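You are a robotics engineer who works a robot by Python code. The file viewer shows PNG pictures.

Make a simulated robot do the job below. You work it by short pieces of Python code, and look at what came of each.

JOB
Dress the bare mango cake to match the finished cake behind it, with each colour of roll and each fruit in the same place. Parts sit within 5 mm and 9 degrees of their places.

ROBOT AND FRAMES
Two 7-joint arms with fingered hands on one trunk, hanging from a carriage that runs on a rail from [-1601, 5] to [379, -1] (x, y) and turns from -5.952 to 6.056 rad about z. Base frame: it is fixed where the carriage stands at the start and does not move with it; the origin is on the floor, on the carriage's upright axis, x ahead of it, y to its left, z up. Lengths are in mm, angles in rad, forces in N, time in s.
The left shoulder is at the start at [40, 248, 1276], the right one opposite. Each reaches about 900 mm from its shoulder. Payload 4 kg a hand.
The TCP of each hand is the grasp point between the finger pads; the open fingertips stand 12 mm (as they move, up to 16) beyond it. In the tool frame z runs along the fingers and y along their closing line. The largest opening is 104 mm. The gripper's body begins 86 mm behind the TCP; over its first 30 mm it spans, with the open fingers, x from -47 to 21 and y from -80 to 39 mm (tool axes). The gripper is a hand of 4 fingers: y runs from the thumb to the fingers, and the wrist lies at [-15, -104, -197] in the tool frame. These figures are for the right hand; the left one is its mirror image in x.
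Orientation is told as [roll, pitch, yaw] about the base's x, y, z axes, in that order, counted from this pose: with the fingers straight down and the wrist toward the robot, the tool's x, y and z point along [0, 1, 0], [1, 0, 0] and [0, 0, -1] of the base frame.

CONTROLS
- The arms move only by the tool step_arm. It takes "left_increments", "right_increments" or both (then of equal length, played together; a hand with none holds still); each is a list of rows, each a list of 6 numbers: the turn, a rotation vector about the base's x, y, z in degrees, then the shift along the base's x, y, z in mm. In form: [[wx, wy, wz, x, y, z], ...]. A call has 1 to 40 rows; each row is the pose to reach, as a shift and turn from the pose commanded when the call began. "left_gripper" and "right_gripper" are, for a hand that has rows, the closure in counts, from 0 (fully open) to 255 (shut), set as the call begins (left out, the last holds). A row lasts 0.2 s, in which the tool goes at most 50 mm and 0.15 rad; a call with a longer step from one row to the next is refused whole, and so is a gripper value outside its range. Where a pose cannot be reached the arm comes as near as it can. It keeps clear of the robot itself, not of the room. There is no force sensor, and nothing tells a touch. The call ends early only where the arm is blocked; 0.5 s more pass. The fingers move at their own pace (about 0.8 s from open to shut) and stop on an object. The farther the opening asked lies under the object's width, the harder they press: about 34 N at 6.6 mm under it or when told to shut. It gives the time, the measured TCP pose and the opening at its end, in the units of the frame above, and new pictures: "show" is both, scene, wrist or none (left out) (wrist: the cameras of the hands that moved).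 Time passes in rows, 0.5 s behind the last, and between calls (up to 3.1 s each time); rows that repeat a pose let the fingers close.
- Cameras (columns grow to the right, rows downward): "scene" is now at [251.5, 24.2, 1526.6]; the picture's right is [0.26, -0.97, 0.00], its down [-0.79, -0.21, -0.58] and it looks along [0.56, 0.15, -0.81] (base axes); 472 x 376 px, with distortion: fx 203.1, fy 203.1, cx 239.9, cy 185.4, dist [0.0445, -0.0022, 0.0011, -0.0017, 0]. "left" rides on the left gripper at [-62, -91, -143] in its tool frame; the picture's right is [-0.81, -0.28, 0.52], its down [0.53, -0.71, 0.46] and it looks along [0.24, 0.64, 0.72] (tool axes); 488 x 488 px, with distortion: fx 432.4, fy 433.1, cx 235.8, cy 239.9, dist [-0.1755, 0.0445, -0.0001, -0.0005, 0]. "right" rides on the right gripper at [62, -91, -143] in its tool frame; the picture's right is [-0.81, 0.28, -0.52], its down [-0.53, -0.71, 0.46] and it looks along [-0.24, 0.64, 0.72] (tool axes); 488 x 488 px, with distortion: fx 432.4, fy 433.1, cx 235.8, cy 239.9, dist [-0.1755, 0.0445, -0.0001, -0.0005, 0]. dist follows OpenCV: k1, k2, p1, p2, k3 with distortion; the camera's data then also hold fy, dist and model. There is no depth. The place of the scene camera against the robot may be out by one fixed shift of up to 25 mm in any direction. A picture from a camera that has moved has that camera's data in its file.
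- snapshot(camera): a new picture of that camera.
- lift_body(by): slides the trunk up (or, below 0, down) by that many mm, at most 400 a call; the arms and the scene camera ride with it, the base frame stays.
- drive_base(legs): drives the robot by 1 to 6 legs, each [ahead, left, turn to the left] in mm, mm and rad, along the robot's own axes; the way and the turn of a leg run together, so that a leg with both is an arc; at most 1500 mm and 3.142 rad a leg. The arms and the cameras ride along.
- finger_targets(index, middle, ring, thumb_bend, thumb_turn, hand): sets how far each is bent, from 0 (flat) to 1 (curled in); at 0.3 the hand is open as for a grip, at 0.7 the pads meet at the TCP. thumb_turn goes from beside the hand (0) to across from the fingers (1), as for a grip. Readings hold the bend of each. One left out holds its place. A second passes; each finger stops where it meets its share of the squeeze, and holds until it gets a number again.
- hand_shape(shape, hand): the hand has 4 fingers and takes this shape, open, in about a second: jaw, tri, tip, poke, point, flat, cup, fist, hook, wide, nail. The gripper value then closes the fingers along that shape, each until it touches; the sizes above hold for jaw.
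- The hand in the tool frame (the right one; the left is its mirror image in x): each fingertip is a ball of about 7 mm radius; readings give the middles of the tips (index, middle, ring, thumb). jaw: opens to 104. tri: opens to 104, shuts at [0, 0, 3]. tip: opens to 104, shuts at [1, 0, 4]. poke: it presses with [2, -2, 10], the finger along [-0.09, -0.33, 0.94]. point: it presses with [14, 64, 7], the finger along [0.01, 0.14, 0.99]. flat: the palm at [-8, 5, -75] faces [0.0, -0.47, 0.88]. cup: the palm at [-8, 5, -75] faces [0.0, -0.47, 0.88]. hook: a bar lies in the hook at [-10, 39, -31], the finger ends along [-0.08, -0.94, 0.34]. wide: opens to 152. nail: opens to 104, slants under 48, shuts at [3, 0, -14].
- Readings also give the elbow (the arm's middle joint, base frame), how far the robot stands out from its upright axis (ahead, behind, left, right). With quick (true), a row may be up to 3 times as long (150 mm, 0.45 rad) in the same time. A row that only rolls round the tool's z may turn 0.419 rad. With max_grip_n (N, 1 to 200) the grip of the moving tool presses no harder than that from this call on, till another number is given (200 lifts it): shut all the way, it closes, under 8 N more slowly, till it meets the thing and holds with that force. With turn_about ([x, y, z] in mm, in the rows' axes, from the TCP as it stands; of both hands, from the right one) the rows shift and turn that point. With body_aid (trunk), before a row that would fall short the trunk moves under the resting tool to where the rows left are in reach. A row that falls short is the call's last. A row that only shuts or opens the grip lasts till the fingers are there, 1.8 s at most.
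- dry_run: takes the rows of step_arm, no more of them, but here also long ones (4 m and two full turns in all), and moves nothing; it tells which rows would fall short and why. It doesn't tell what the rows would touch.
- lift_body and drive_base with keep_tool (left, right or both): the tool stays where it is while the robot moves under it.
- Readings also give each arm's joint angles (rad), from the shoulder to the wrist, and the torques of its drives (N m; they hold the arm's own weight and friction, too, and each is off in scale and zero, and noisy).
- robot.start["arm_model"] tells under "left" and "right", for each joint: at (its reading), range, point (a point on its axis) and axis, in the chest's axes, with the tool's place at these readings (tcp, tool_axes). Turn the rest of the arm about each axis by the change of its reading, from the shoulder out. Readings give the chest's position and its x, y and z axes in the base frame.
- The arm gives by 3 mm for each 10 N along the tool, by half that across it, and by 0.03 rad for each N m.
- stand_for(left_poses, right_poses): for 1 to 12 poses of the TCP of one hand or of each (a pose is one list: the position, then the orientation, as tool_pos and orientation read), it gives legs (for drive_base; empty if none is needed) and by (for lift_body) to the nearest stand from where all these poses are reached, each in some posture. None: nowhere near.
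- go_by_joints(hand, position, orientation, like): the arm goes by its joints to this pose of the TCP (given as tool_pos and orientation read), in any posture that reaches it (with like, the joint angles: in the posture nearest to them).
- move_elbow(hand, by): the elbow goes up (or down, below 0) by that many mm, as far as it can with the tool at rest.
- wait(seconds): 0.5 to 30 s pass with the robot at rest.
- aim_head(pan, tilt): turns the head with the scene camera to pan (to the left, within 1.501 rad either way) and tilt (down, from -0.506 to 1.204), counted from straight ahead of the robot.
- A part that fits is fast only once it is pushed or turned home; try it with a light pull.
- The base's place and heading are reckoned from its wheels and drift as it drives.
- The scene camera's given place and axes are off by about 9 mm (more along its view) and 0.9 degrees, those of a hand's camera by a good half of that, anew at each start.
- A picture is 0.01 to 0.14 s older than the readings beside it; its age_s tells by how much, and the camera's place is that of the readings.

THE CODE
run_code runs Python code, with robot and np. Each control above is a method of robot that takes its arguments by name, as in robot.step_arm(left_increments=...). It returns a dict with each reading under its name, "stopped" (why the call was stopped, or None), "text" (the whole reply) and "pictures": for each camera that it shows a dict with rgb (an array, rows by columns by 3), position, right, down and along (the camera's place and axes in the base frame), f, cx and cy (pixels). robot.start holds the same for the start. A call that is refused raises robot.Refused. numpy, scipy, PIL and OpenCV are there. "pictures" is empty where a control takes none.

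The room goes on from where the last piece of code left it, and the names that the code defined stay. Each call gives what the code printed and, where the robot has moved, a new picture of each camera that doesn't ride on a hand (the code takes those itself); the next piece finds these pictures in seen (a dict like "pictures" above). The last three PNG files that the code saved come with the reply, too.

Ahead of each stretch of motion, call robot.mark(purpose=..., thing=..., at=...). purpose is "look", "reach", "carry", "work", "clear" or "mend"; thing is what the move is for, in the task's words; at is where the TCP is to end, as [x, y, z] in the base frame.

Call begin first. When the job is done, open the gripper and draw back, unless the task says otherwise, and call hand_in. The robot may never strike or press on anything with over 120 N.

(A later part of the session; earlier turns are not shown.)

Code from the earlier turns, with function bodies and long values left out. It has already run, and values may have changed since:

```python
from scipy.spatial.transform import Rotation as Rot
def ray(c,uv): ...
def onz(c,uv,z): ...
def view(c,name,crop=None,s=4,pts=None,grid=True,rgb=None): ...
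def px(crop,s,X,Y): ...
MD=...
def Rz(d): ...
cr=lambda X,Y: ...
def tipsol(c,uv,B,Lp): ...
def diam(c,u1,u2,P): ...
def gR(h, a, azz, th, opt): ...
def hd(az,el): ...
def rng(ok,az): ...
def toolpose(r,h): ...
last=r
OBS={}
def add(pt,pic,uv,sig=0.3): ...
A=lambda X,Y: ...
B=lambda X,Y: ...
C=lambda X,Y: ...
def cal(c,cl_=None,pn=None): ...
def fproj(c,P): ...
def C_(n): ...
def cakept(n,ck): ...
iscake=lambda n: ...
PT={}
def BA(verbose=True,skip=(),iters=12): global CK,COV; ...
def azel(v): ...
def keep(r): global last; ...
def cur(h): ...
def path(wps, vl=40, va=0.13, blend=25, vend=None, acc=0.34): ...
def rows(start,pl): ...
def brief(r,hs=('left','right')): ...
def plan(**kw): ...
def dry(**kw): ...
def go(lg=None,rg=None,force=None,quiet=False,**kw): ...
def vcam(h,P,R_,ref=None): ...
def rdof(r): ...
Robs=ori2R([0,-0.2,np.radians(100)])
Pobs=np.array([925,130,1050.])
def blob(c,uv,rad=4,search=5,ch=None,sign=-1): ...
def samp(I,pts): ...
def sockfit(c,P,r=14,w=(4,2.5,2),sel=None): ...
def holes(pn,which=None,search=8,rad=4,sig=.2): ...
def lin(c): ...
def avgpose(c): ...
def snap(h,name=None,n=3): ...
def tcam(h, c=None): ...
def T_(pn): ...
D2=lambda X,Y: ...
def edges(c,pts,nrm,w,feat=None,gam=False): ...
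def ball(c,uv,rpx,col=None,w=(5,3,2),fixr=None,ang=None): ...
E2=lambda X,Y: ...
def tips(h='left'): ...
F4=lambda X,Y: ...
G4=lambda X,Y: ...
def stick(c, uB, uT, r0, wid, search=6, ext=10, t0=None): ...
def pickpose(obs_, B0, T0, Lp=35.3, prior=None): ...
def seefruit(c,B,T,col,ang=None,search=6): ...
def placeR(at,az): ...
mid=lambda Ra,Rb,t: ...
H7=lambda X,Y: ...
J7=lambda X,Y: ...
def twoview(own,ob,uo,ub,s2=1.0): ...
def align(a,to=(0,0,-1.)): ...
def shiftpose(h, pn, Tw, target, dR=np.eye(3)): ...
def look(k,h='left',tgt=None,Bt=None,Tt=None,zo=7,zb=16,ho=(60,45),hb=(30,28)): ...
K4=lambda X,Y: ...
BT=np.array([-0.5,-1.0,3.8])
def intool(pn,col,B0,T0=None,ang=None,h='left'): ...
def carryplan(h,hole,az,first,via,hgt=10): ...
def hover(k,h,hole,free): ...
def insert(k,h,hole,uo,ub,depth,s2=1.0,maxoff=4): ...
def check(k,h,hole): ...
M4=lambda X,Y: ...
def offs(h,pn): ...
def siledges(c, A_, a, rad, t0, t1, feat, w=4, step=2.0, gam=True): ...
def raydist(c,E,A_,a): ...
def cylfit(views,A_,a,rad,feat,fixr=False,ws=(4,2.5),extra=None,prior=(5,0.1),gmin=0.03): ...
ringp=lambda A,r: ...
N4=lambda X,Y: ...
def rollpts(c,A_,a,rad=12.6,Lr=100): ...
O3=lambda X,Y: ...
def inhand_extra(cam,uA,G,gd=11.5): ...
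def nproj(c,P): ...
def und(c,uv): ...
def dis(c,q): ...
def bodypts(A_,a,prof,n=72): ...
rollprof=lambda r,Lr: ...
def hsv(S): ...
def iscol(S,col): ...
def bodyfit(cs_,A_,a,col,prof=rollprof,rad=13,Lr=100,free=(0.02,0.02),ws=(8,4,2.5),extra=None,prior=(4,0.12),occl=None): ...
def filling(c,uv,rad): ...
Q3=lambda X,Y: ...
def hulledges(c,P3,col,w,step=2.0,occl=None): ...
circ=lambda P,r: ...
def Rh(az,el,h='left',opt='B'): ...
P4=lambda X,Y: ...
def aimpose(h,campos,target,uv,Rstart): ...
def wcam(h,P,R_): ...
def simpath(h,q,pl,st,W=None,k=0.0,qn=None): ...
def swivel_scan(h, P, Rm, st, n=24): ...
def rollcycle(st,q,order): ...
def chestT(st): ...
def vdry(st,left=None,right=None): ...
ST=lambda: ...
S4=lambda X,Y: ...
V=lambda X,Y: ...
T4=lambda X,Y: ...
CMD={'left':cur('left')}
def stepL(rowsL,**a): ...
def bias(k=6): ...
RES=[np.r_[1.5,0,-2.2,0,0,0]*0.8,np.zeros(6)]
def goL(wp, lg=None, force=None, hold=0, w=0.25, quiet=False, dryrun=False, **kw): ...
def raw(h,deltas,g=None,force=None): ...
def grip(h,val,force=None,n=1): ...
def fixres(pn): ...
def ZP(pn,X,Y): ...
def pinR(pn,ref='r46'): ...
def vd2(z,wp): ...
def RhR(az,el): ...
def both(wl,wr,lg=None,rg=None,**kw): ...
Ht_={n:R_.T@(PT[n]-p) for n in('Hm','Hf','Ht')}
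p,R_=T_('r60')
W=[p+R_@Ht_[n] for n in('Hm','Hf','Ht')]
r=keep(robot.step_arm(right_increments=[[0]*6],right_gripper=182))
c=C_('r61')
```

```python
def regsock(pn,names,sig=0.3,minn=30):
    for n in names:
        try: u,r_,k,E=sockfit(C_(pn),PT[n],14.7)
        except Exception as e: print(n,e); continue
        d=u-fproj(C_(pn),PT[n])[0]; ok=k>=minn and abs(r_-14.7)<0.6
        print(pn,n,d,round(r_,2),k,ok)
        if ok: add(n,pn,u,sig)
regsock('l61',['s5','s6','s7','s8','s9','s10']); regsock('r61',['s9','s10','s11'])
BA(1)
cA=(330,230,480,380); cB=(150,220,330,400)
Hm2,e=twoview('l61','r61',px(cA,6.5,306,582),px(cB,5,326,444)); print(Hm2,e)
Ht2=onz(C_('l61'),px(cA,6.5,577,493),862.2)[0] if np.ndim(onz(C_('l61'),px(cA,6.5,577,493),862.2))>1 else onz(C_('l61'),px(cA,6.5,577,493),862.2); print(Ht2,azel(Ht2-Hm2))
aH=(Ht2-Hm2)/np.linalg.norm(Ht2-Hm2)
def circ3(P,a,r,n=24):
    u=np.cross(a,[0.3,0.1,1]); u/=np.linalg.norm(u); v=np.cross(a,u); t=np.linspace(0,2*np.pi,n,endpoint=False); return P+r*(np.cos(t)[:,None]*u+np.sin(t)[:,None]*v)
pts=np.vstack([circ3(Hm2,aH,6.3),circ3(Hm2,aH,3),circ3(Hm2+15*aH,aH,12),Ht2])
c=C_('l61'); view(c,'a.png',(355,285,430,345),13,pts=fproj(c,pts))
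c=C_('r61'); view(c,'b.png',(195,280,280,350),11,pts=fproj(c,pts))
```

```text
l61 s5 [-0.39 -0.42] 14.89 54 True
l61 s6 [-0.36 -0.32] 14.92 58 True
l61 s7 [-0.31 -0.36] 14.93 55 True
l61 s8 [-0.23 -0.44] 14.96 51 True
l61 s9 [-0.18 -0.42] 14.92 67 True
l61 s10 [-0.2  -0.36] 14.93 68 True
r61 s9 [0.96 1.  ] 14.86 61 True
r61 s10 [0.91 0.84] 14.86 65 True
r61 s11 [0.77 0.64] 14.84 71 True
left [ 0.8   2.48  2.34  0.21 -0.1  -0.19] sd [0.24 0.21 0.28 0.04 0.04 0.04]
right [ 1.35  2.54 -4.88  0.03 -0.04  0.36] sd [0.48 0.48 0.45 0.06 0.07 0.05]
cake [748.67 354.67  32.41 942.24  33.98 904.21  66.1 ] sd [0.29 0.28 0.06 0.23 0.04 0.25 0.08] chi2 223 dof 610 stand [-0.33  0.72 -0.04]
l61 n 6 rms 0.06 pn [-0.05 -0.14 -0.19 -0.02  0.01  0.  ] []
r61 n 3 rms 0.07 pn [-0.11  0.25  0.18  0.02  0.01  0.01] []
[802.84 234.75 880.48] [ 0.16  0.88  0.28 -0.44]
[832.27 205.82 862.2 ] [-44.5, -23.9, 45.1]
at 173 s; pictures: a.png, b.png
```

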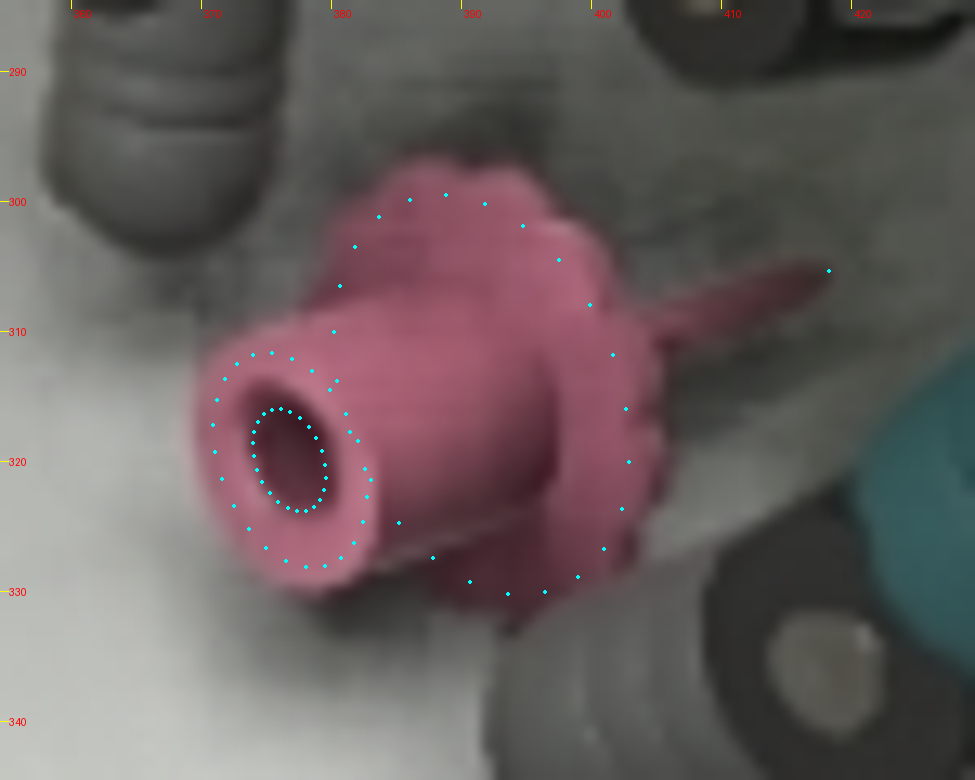

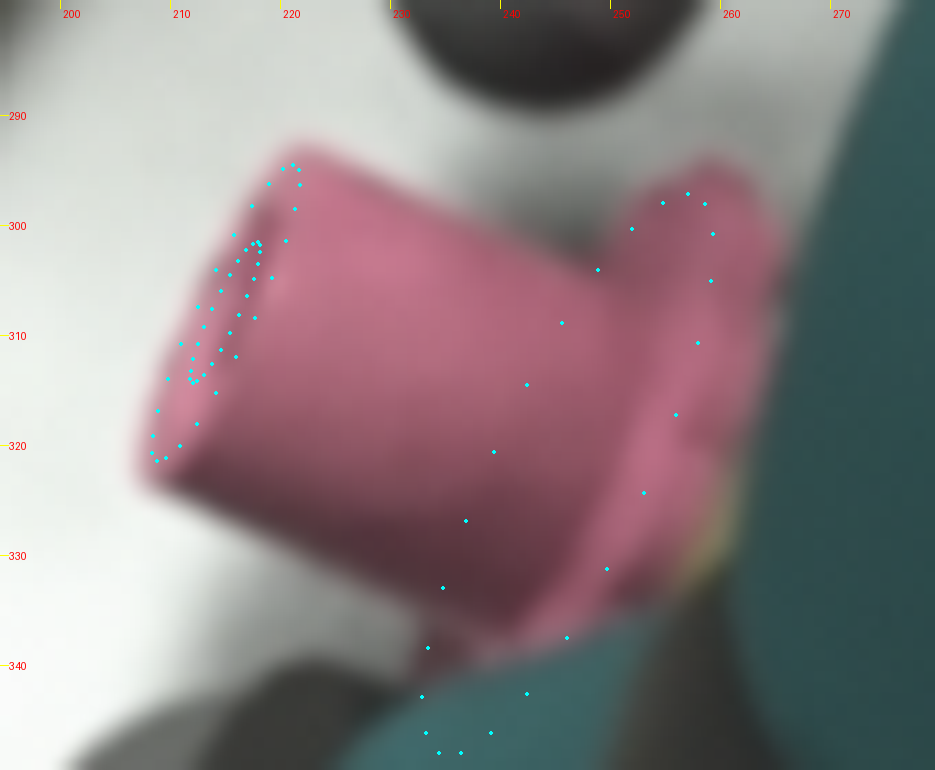

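```python
def both2(wl,wr,dl=0,dr=0,lg=None,rg=None,dryrun=False,kl={},kr={},force=None):
    b=bias(); cp,cR=CMD['left']; Rb=Rot.from_rotvec(b[3:]).as_matrix()
    rl=rows((cp,cR),path([(cp,cR)]+[(np.array(P)-b[:3],Rb.T@R_) for P,R_ in wl],**kl)); rr=rows(cur('right'),path([cur('right')]+wr,**kr))
    rl=[[0]*6]*dl+rl; rr=[[0]*6]*dr+rr
    n=max(len(rl),len(rr)); rl+=[rl[-1]]*(n-len(rl)); rr+=[rr[-1]]*(n-len(rr)); a=dict(right_increments=[[float(v) for v in x] for x in rr])
    t=robot.dry_run(left_increments=[[float(v) for v in x] for x in rl],**a)['text']
    if 'every row' not in t: print(n,t[:500]); return False
    if dryrun: print(n,'rows ok'); return True
    if lg is not None: a['left_gripper']=int(lg)
    if rg is not None: a['right_gripper']=int(rg)
    if force: a['max_grip_n']=force
    stepL(rl,**a); brief(last); return True
Gc2=Hm2+7*aH
p0,R0_=cur('right'); print(Pobs,Robs)
wr=[(p0+[-2,2,40],R0_),(p0+[40,-40,110],mid(R0_,Robs,0.4)),(np.array(Pobs,float),Robs)]
print(dry(right=wr)['text'][:30])
for yaw in(0,-4,-8):
  for th in(45,50):
    RgL=Rz(yaw)@gR('left',aH,None,th,'B'); PgL=Gc2-RgL@BT; z=RgL[:,2]
    wl=[(PgL-z*70+[0,0,15],RgL),(PgL-z*25,RgL),(PgL,RgL)]
    print(yaw,th,PgL,end=' '); both2(wl,wr,dl=5,dryrun=True,kl=dict(vend=0.12))
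    sim=simpath('left',last['left_joint angles'],path([cur('left')]+wl),ST()); print('   ',sim[-1])
```

```text
[ 925.  130. 1050.] [[-0.98 -0.17 -0.03]
 [-0.17  0.97  0.2 ]
 [ 0.    0.2  -0.98]]
12 rows: every row is in reach
right fingertips at the last pose, as now bent (base frame): [[920.0, 154.0, 1051.0], [936.0, 120.0, 1097.0], [953.0, 118.0, 1104.0], [929.0, 110.0, 1043.0]]
every row is in reach
right fi
0 45 [806.8  232.26 881.01] 15 rows ok
    (array([-0.03,  0.55, -0.64,  1.94, -0.22, -1.17,  1.65]), array([ 375.59,  405.25, 1088.94]), np.float64(1.9650900162828836e-10))
0 50 [807.01 232.05 881.16] 15 rows ok
    (array([ 0.03,  0.53, -0.68,  1.92, -0.2 , -1.27,  1.61]), array([ 392.16,  402.64, 1087.92]), np.float64(2.8291717015246076e-10))
-4 45 [806.94 232.3  881.01] 15 rows ok
    (array([-0.03,  0.57, -0.63,  1.94, -0.17, -1.11,  1.59]), array([ 374.31,  412.82, 1093.14]), np.float64(2.0908928253617148e-10))
-4 50 [807.14 232.08 881.16] 15 rows ok
    (array([ 0.03,  0.56, -0.67,  1.93, -0.16, -1.22,  1.55]), array([ 390.29,  410.08, 1091.86]), np.float64(2.502419776531772e-10))
-8 45 [807.08 232.33 881.01] 15 rows ok
    (array([-0.03,  0.6 , -0.62,  1.94, -0.12, -1.06,  1.53]), array([ 373.65,  420.19, 1097.48]), np.float64(2.438215489192848e-10))
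-8 50 [807.27 232.09 881.16] 15 rows ok
    (array([ 0.03,  0.59, -0.67,  1.93, -0.12, -1.17,  1.5 ]), array([ 388.89,  417.28, 1095.94]), np.float64(2.3608489599406385e-10))
at 173 s; pictures: scene
```

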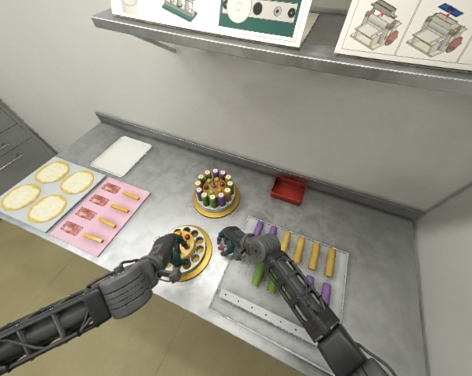

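```python
RgL=gR('left',aH,None,45,'B'); PgL=Gc2-RgL@BT; z=RgL[:,2]
wl=[(PgL-z*70+[0,0,15],RgL),(PgL-z*25,RgL),(PgL,RgL)]
robot.mark(purpose='reach',thing='pink candle holder',at=[float(v) for v in PgL])
both2(wl,wr,dl=5,kl=dict(vend=0.12),lg=182)
look(62)
c=C_('l62'); p,R_=T_('l62'); print(p-PgL)
pts=np.vstack([circ3(Hm2,aH,7.3),circ3(Hm2+16*aH,aH,14),Ht2,Gc2,p+R_@BT])
view(c,'a.png',(170,240,330,400),6,pts=fproj(c,pts))
c=C_('r62'); view(c,'b.png',None,2,pts=fproj(c,[PT['c'],Gc2]))
```

```text
left [808.2 228.7 881. ] [-0.363, -0.006, 0.79] w 28.8 elbow [376.7, 406.1, 1090.1] q [-0.021, 0.546, -0.646, 1.936, -0.223, -1.175, 1.653]
right [ 925.3  131.4 1049.3] [0.001, -0.204, 1.743] w 28.1 elbow [705.4, -244.5, 1189.2] q [0.892, 0.176, -0.857, 1.18, 1.431, -1.232, -1.005]
t 176.2 chest z 1376.5 stopped None
[ 1.68 -3.16  0.52]
at 176 s; pictures: scene, a.png, b.png
```

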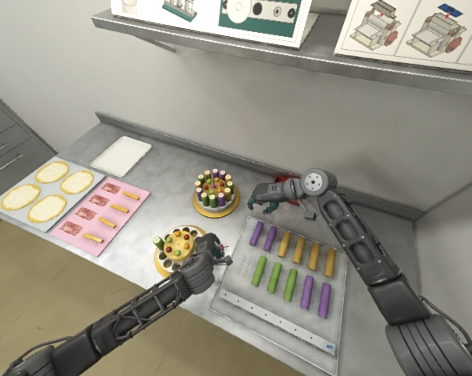

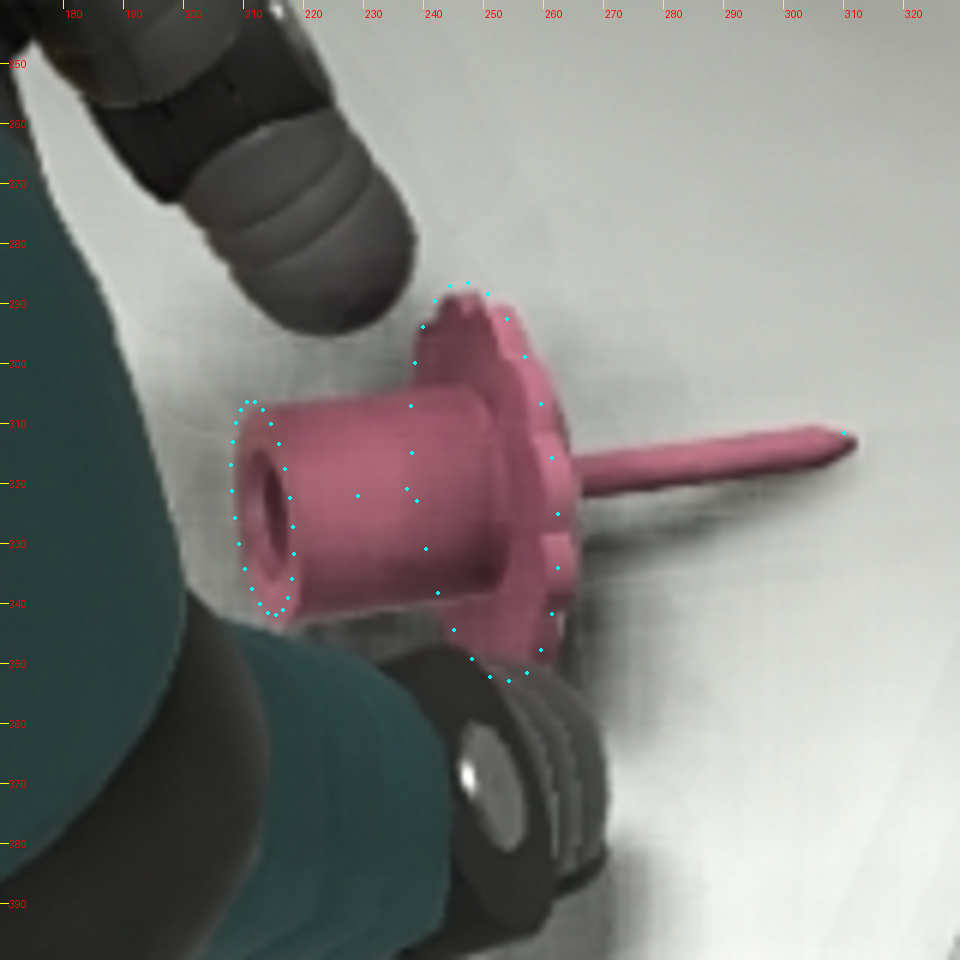

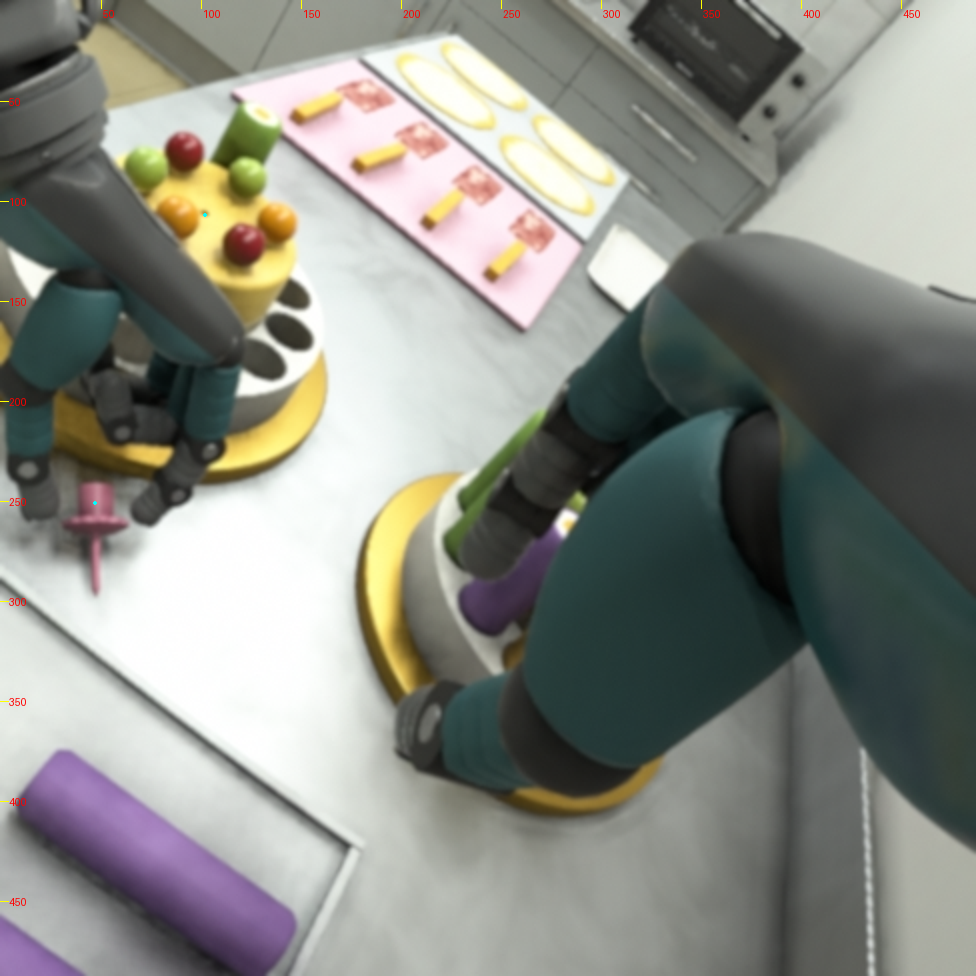

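```python
print(last['left_fingertips'],tips('left'),[k for k in last if 'left' in k]); print(last['text'])
print(np.array(RES[-8:])[:,:3], CMD['left'][0])
c=C_('r62'); pts=np.vstack([[PT[n] for n in('c','s10','s11','s0')],circ(np.array([748.67,354.67,904.2]),88),tips('left')])
view(c,'a.png',(0,40,180,280),4.3,pts=fproj(c,pts))
c=C_('l62'); view(c,'b.png',None,2,pts=fproj(c,pts))
```

```text
[[-0.2, 21.1, 4.1], [9.6, -3.5, -47.4], [24.2, -7.9, -54.6], [0.0, -22.8, 2.8]] [[824.23 242.55 877.36]
 [787.23 244.2  921.88]
 [772.62 252.48 923.4 ]
 [792.87 211.82 878.25]] ['left_tool_pos', 'left_orientation', 'left_width', 'left_shape', 'left_bend', 'left_fingertips', 'left_joint angles', 'left_joint torques', 'left_elbow', "left joints allow a turn about the tool's z of", 'trunk travel left (down, up)']
t: 176.2
left_tool_pos: [808.2, 228.7, 881.0]
left_orientation: [-0.363, -0.006, 0.79]
left_width: 28.8
left_shape: tip
left_bend: [0.58, 0.93, 0.95, 0.59, 1.0]
left_fingertips: [[-0.2, 21.1, 4.1], [9.6, -3.5, -47.4], [24.2, -7.9, -54.6], [0.0, -22.8, 2.8]]
left_joint angles: [-0.021, 0.546, -0.646, 1.936, -0.223, -1.175, 1.653]
left_joint torques: [8.68, 6.3, 2.48, 5.77, -0.64, -0.59, 0.05]
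left_elbow: [376.7, 406.1, 1090.1]
right_tool_pos: [925.3, 131.4, 1049.3]
right_orientation: [0.001, -0.204, 1.743]
right_width: 28.1
right_shape: tip
right_bend: [0.57, 0.93, 0.95, 0.6, 1.0]
right_fingertips: [[1.4, 22.9, 4.1], [-8.4, -3.9, -48.1], [-25.2, -7.2, -55.5], [-0.1, -23.2, 2.9]]
right_joint angles: [0.892, 0.176, -0.857, 1.18, 1.431, -1.232, -1.005]
right_joint torques: [18.29, -2.17, 6.22, 6.02, 0.86, 0.32, 0.09]
right_elbow: [705.4, -244.5, 1189.2]
left joints allow a turn about the tool's z of: [6.283, -1.745]
right joints allow a turn about the tool's z of: [2.793, -0.873]
trunk travel left (down, up): [-499.0, 264.0]
robot x, y, heading: [365.4, 0.3, 0.119]
stands out: [644.0, 94.0, 480.0, 365.0]
chest position: [368.5, -2.0, 1376.5]
chest axes: [[0.9925, 0.1222, 0.0002], [-0.1222, 0.9925, -0.0004], [-0.0003, 0.0004, 1.0]]
head pan, tilt: [0.258, 0.949]
[[ 0.68  0.04 -2.48]
 [ 2.31 -0.19 -1.66]
 [ 1.38  0.74 -1.05]
 [ 0.73  0.71 -1.85]
 [ 0.5   0.48 -3.08]
 [ 1.    0.08 -2.13]
 [ 1.9   1.11 -1.14]
 [ 2.7  -3.08 -1.83]] [805.5  231.78 882.83]
at 176 s; pictures: a.png, b.png
```

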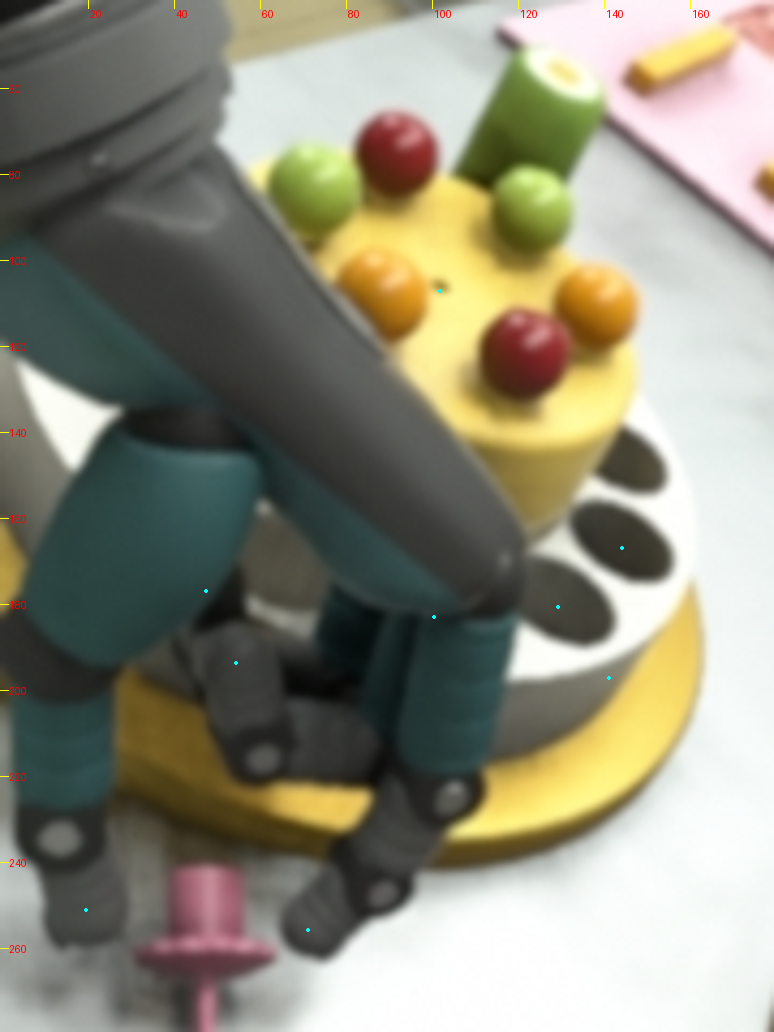

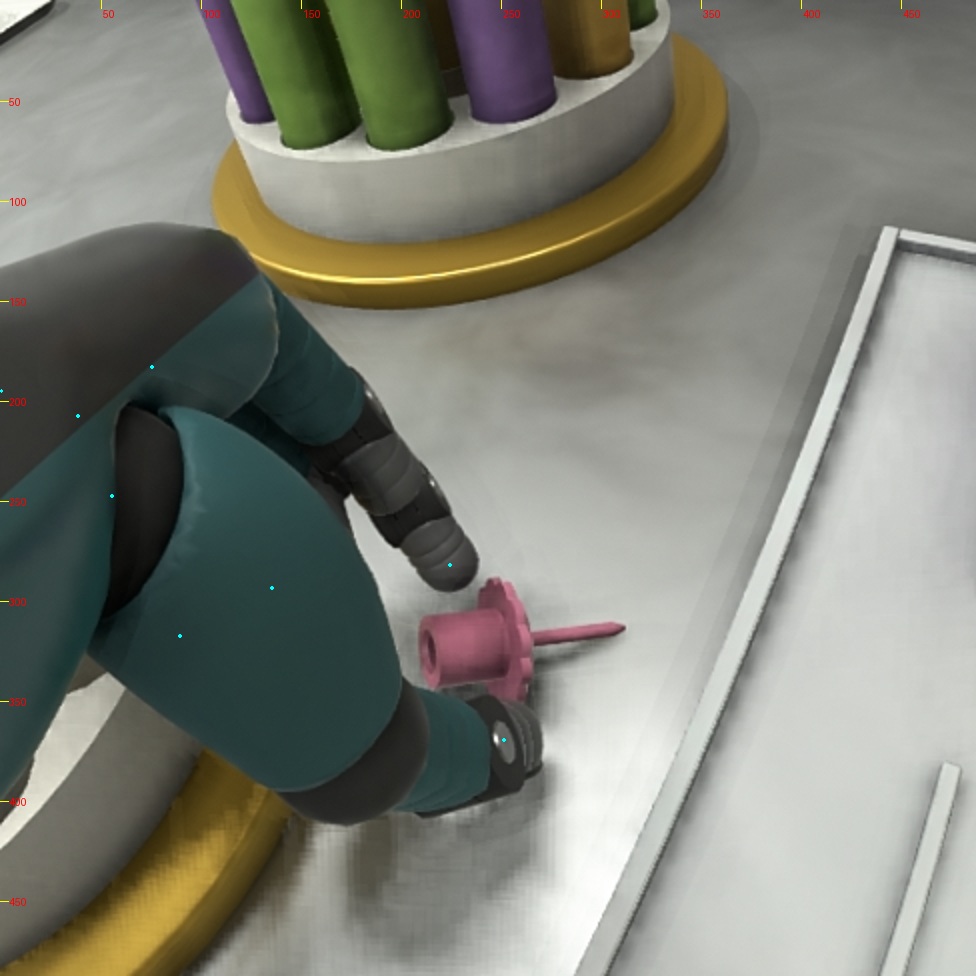

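```python
def bright(c,g=0.5): return (255*(np.asarray(c['rgb'],float)/255)**g)
c=C_('r62'); t=np.radians(np.arange(270,345,5)); rim=np.c_[748.67+88*np.cos(t),354.67+88*np.sin(t),904.2+0*t]
view(c,'a.png',(30,155,130,240),10,pts=fproj(c,rim),rgb=bright(c))
c=C_('l61'); view(c,'b.png',(350,200,460,310),9,rgb=bright(c))
sc=robot.snapshot(camera='scene')['pictures']['scene']; view(sc,'c.png',(150,210,250,300),9,rgb=bright(sc,0.7))
```

```text
at 176 s; pictures: a.png, b.png, c.png
```

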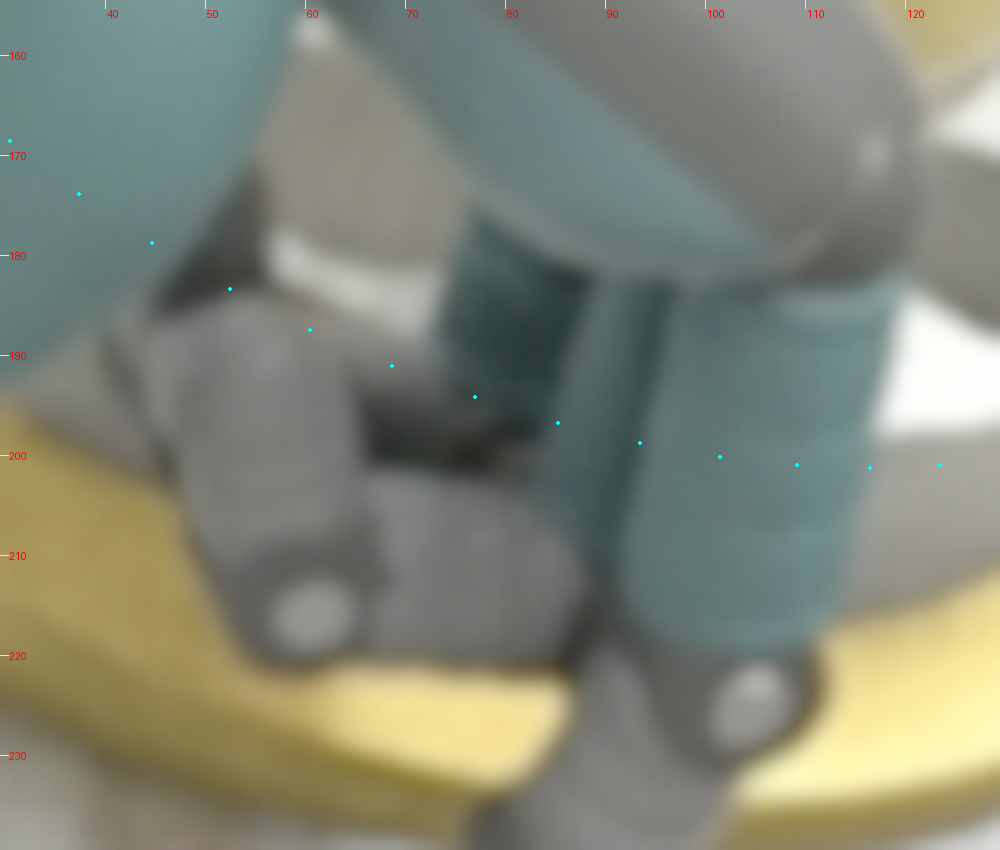

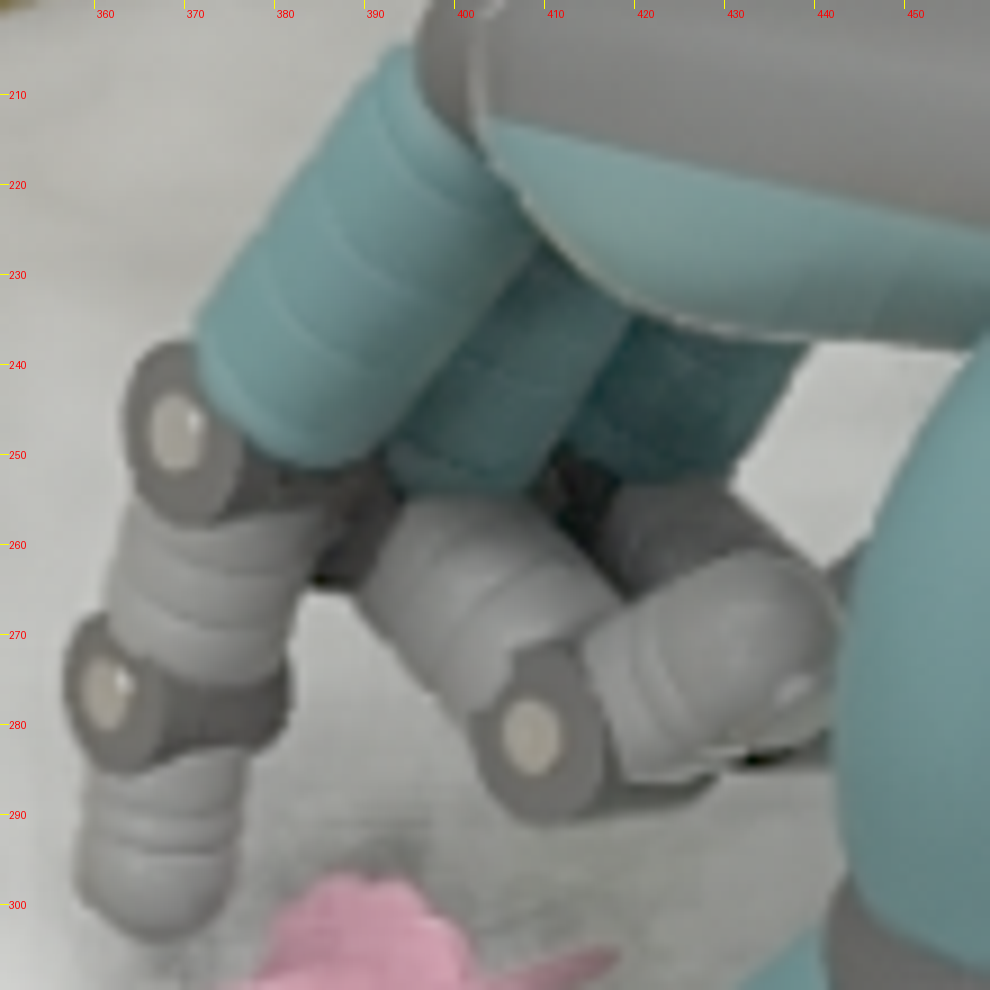

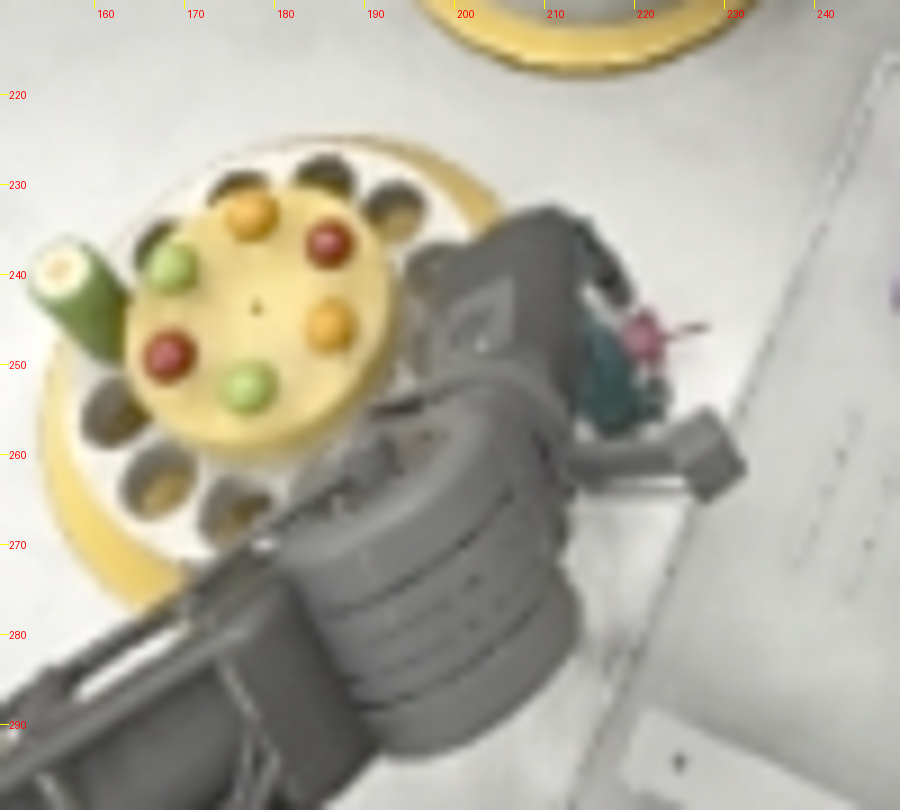

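```python
def toolray(pn_cam,pn_tool,uv,mirror):
    c=C_(pn_cam); p,R_=T_(pn_tool); o=R_.T@(c['position']-p); d=R_.T@np.atleast_2d(ray(c,np.array(uv,float)))[0]
    if mirror: o=o*[-1,1,1]; d=d*[-1,1,1]
    return o,d
def tri_rays(rs):
    A_=sum(np.eye(3)-np.outer(d,d) for o,d in rs); b=sum((np.eye(3)-np.outer(d,d))@o for o,d in rs); P=np.linalg.solve(A_,b); return P,[np.linalg.norm(np.cross(P-o,d)) for o,d in rs]
for nm,u1,u2 in(('index PIP cap',(369.3,247),(104.3,224.7)),('index DIP cap',(361.3,275.8),(88.3,247.3)),('middle DIP cap',(408.3,280.7),(60.3,215.5)),('ring PIP approx',(420,254),(79,197))):
    print(nm,tri_rays([toolray('l61','r61',u1,True),toolray('r62','l62',u2,False)]))
p,R_=T_('l62')
for P in([33,30,-32],[30,25,-35],[28,22,-35]):
    w=p+R_@P; print(w,np.hypot(*(w-PT['c'])[:2]),fproj(C_('r62'),w),fproj(C_('l61'),T_('r61')[0]+T_('r61')[1]@(np.array(P)*[-1,1,1])))
```

```text
index PIP cap (array([-19.76,  32.08, -39.5 ]), [np.float64(0.06424983117080599), np.float64(0.0642498311707928)])
index DIP cap (array([-18.19,  25.49, -16.52]), [np.float64(0.19462617015912356), np.float64(0.19462617015913256)])
middle DIP cap (array([ -0.49,   1.96, -33.29]), [np.float64(0.06376466115551392), np.float64(0.0637646611555461)])
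ring PIP approx (array([ 44.12,  29.8 , -30.07]), [np.float64(0.6861702820401491), np.float64(0.6861702820401251)])
[799.51 280.07 899.85] 90.28073219837366 [[ 82.32 201.45]] [[412.57 252.08]]
[797.2  275.28 903.69] 93.0556628157731 [[ 78.67 199.38]] [[416.14 253.84]]
[796.42 271.83 904.39] 95.62060400865104 [[ 75.96 200.02]] [[416.96 256.67]]
at 176 s; pictures: none, as the robot has not moved
```

```python
ph=np.linspace(0,2*np.pi,16,endpoint=False)
capR=np.c_[39+0*ph,25+7*np.cos(ph),-37+7*np.sin(ph)]
def clr(P,R_):
    W=P+capR@R_.T; r=np.hypot(*(W-PT['c'])[:,:2].T); return np.min(np.where(W[:,2]<904.2,r-87,np.hypot(np.maximum(r-87,0),W[:,2]-904.2)))
p,R_=T_('l62'); print('now',clr(p,R_))
Hm3=Hm2+[0.5,-0.5,0]
for th in(45,50,53,56):
    for yaw in(0,-4):
        Rg_=Rz(yaw)@gR('left',aH,None,th,'B'); Pg_=Hm3+7.5*aH-Rg_@BT; print(th,yaw,round(clr(Pg_,Rg_),1),Pg_-p)
for th in(45,53):
    Rg_=Rz(-3)@gR('left',aH,None,th,'B'); at=Rg_.T@aH
    for az in(40,60,77,90,100):
        Rp=placeR(at,az); Pp=PT['c']+[0,0,46-7.5+6]-Rp@BT
        wp=[(p+[0,0,30],Rg_),(p+[0,10,105],mid(Rg_,Rp,0.25)),(Pp+[15,-35,30],mid(Rg_,Rp,0.85)),(Pp+[0,0,12],Rp),(Pp,Rp),(Pp-[0,0,20],Rp)]
        sim=simpath('left',last['left_joint angles'],path([cur('left')]+wp),ST()); print(th,az,goL(wp,dryrun=True),sim[-1][0],sim[-1][1],round(max(s[2] for s in sim),1))
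print(MD['left']['rg'].T)
```

```text
now -4.3482845390123686
45 0 -7.8 [-0.85  2.34 -0.72]
45 -4 -6.0 [-0.71  2.37 -0.72]
50 0 -3.9 [-0.64  2.13 -0.58]
50 -4 -2.1 [-0.51  2.15 -0.58]
53 0 -1.7 [-0.5  2.  -0.5]
53 -4 -0.0 [-0.39  2.01 -0.5 ]
56 0 0.4 [-0.37  1.86 -0.44]
56 -4 1.9 [-0.26  1.87 -0.44]
45 40 True [ 0.13  1.39 -0.95  2.27 -0.26 -0.63  0.42] [ 366.91  567.38 1297.68] 0.0
45 60 True [ 0.18  1.22 -0.99  2.29 -0.24 -1.06  0.49] [ 382.45  549.4  1244.81] 0.0
45 77 True [ 0.25  1.05 -1.02  2.24 -0.23 -1.39  0.56] [ 406.69  524.47 1201.13] 0.0
45 90 True [ 0.31  0.92 -1.03  2.18 -0.21 -1.62  0.63] [ 429.51  502.   1174.83] 0.0
45 100 True [ 0.36  0.83 -1.03  2.11 -0.19 -1.77  0.69] [ 447.47  484.11 1159.41] 0.0
53 40 True [ 0.14  1.36 -1.04  2.26 -0.53 -0.73  0.52] [ 367.71  564.14 1285.59] 0.0
53 60 True [ 0.22  1.17 -1.1   2.26 -0.42 -1.16  0.5 ] [ 389.58  542.61 1230.82] 0.0
53 77 True [ 0.31  0.99 -1.13  2.2  -0.37 -1.5   0.54] [ 419.12  514.6  1188.97] 0.0
53 90 True [ 0.37  0.87 -1.14  2.12 -0.33 -1.72  0.6 ] [ 444.52  490.22 1165.19] 0.0
53 100 True [ 0.41  0.78 -1.12  2.04 -0.29 -1.86  0.65] [ 463.46  471.2  1151.83] 0.0
[[-1.15 -0.4  -2.57  0.03 -2.86 -2.01 -3.  ]
 [ 2.97  2.57  2.57  2.51  2.86  2.01  3.  ]]
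at 176 s; pictures: scene
```

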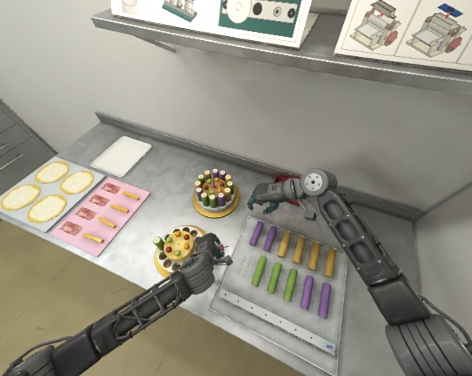

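```python
RgL=Rz(-3)@gR('left',aH,None,51,'B'); PgL=Hm3+7.5*aH-RgL@BT
RES[-1]=np.mean(RES[-7:-1],0)
goL([(PgL,RgL)],w=0)
look(63); print(last['left_joint torques'],RES[-1][:3])
c=C_('l63'); p,R_=T_('l63'); print(p-PgL,clr(p,R_))
pts=np.vstack([circ3(Hm3,aH,7.3),circ3(Hm3+16*aH,aH,14),Ht2,Hm3+7.5*aH,p+R_@BT])
view(c,'a.png',(170,240,330,400),6,pts=fproj(c,pts))
c=C_('r63'); view(c,'b.png',(0,80,180,310),4.3,pts=fproj(c,np.vstack([rim,PT['c'],PT['s10'],PT['s11'],Hm3+7.5*aH,p+R_@BT])),rgb=bright(c,0.7))
```

```text
t 177.4 rows 3 err [ 0.02  0.29 -1.68] [-0.13  0.03  0.15] w 28.8 elbow [394.6, 402.1, 1088.1] q [0.031, 0.539, -0.672, 1.92, -0.178, -1.251, 1.552]
[12.0, 4.49, 2.03, 7.43, -0.59, 0.57, -0.03] [ 1.16  0.9  -3.53]
[-0.17  0.01 -0.52] -2.30901888327287
at 177 s; pictures: scene, a.png, b.png
```

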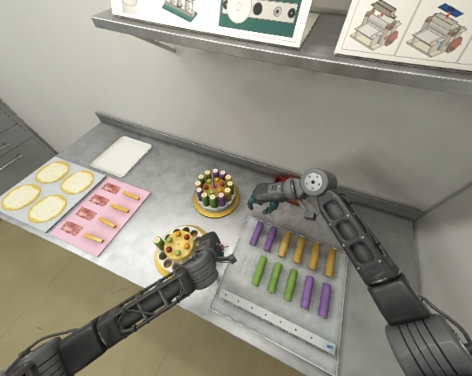

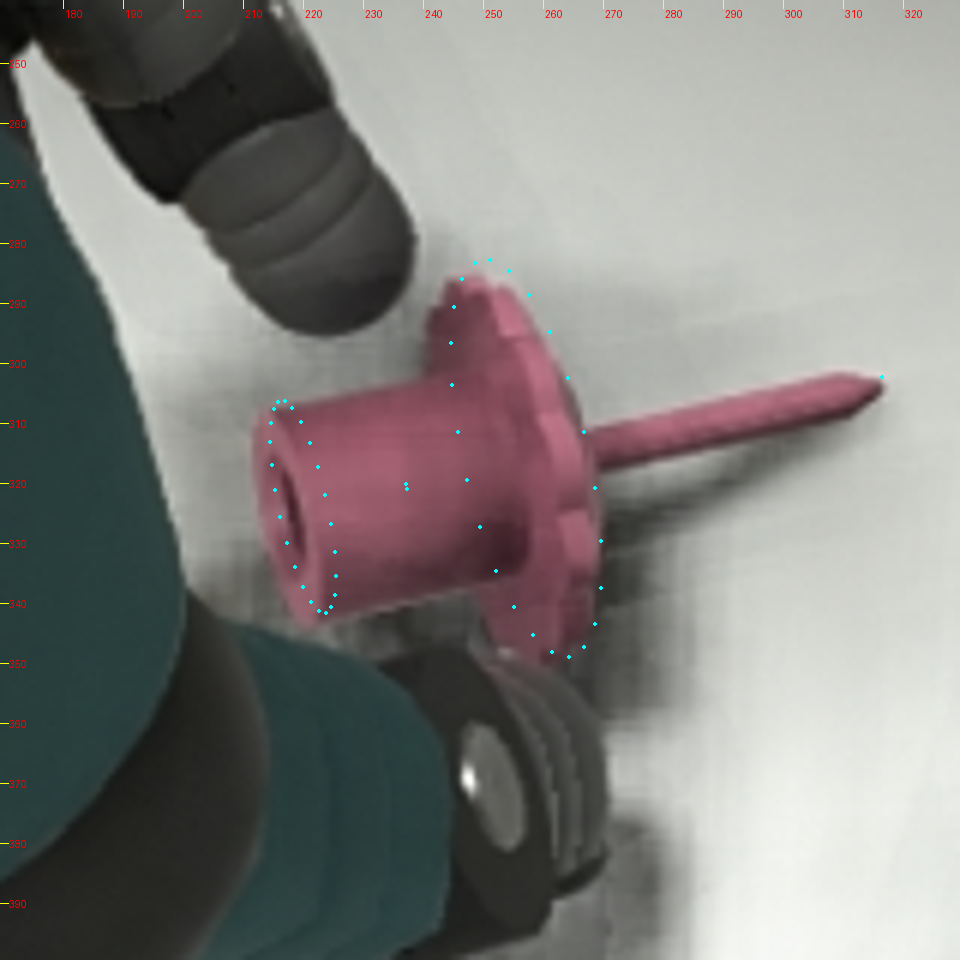

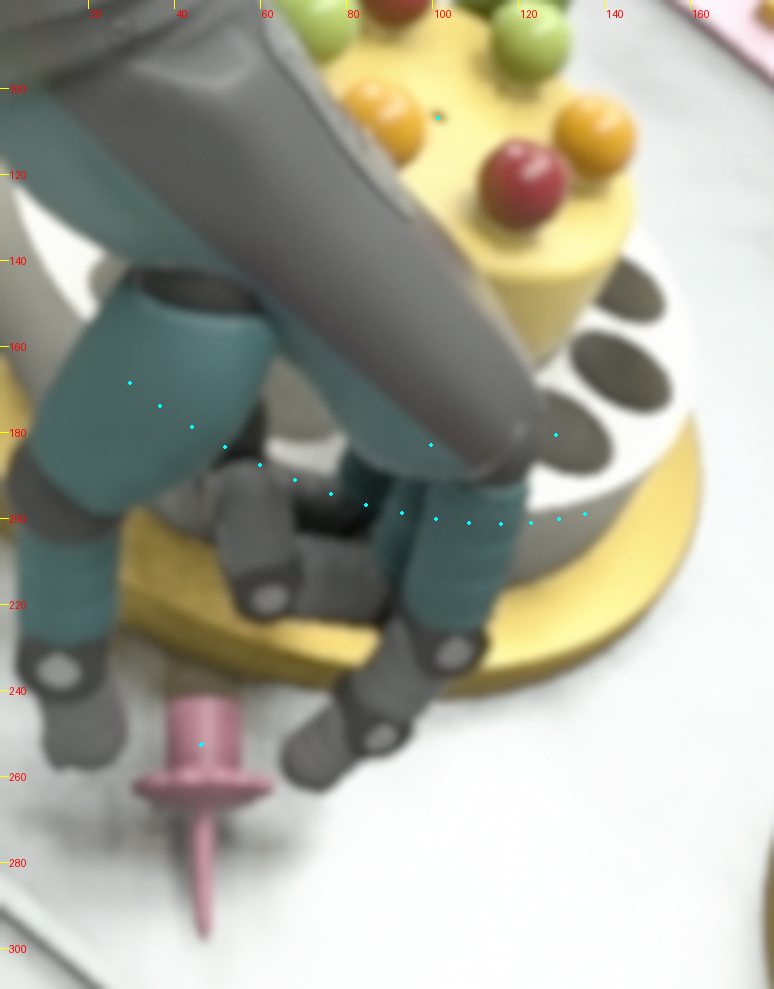

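```python
grip('left',255,7)
look(64)
c=C_('l64'); p,R_=T_('l64'); print(p-PgL)
view(c,'a.png',(170,240,330,400),6,pts=fproj(c,pts))
c=C_('r64'); view(c,'b.png',(0,210,110,310),9,pts=fproj(c,[Hm3,Ht2]))
```

```text
t 178.9 w 10.0 [[-1.7, 10.0, 3.9], [9.1, -4.0, -51.5], [25.3, -7.0, -60.1], [-0.8, -14.1, 2.9]]
[-0.49 -0.32 -0.63]
at 179 s; pictures: scene, a.png, b.png
```

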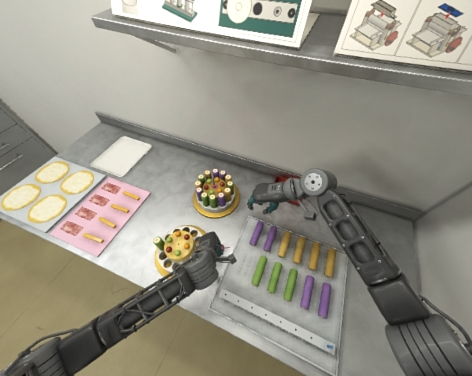

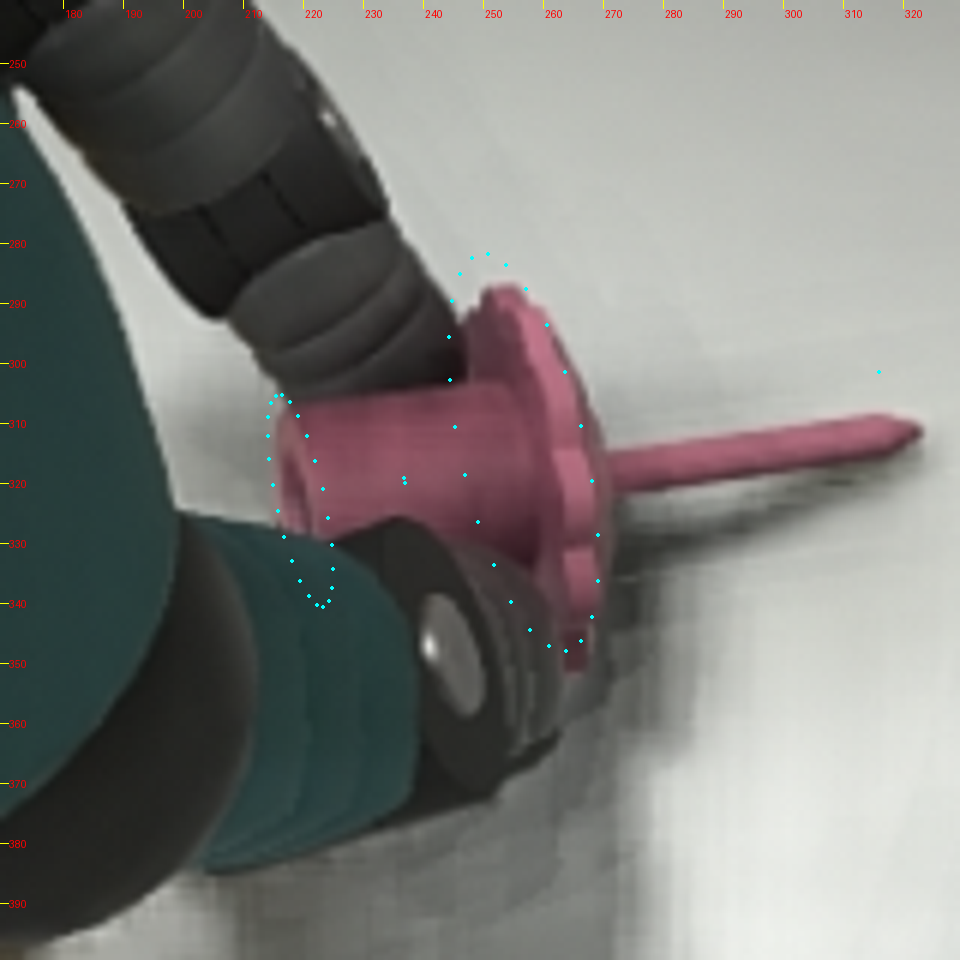

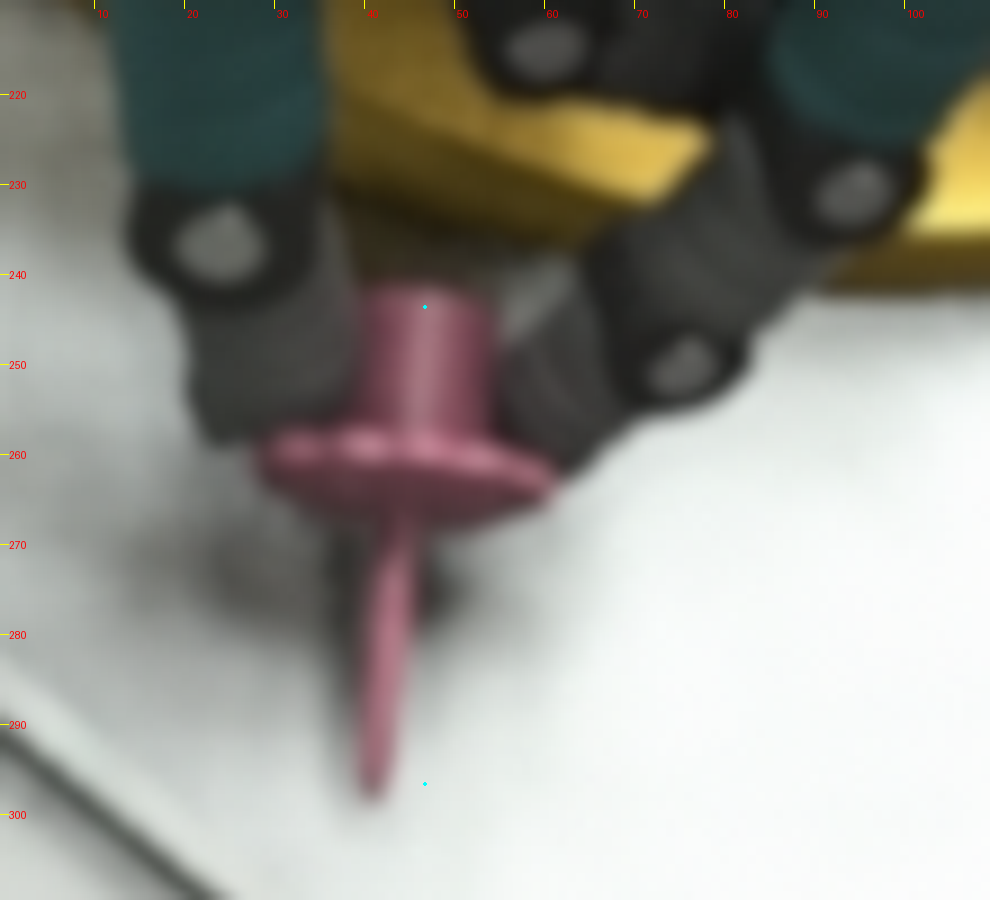

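```python
regsock('r64',['s11'],minn=25); holes('r64',['c'],search=3,rad=3); BA(1)
pinR('r63','r64')
cA=(170,240,330,400); cB=(0,210,110,310)
Tw,e=twoview('l64','r64',px(cA,6,923,432),px(cB,9,371,806)); print(Tw,e)
Mw,e=twoview('l64','r64',px(cA,6,294,502),px(cB,9,428,297),2); print(Mw,e,azel(Tw-Mw))
p,R_=T_('l64'); Tt=R_.T@(Tw-p); Bt=R_.T@(Mw-p); at=(Tt-Bt)/np.linalg.norm(Tt-Bt); print(Tt,Bt,at)
a_=R_@at
pts=np.vstack([circ3(Mw,a_,7.3),circ3(Mw+16*a_,a_,14),circ3(Mw+18*a_,a_,14),Mw+np.arange(20,47,4)[:,None]*a_])
view(C_('l64'),'a.png',cA,6,pts=fproj(C_('l64'),pts)); view(C_('r64'),'b.png',cB,9,pts=fproj(C_('r64'),pts))
```

```text
r64 s11 [ 0.43 -0.92] 14.67 47 True
left [ 0.8   2.49  2.32  0.21 -0.1  -0.19] sd [0.24 0.21 0.28 0.04 0.04 0.04]
right [ 1.36  2.56 -4.89  0.02 -0.04  0.37] sd [0.48 0.48 0.45 0.06 0.07 0.05]
cake [748.62 354.7   32.42 942.23  33.98 904.25  66.1 ] sd [0.28 0.28 0.06 0.23 0.04 0.25 0.08] chi2 227 dof 614 stand [-0.3   0.56 -0.02]
r64 n 2 rms 0.37 pn [ 0.14 -0.14 -0.14 -0.03  0.01 -0.03] []
[829.89 201.92 859.19] [ 0.02  0.02  0.05 -0.02]
[803.1  234.53 880.57] [-0.02 -0.02 -0.09  0.06] [-50.6, -26.9, 47.3]
[-29.64  -3.09  30.02] [ 5.4  -0.77 -1.69] [-0.74 -0.05  0.67]
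at 179 s; pictures: a.png, b.png
```

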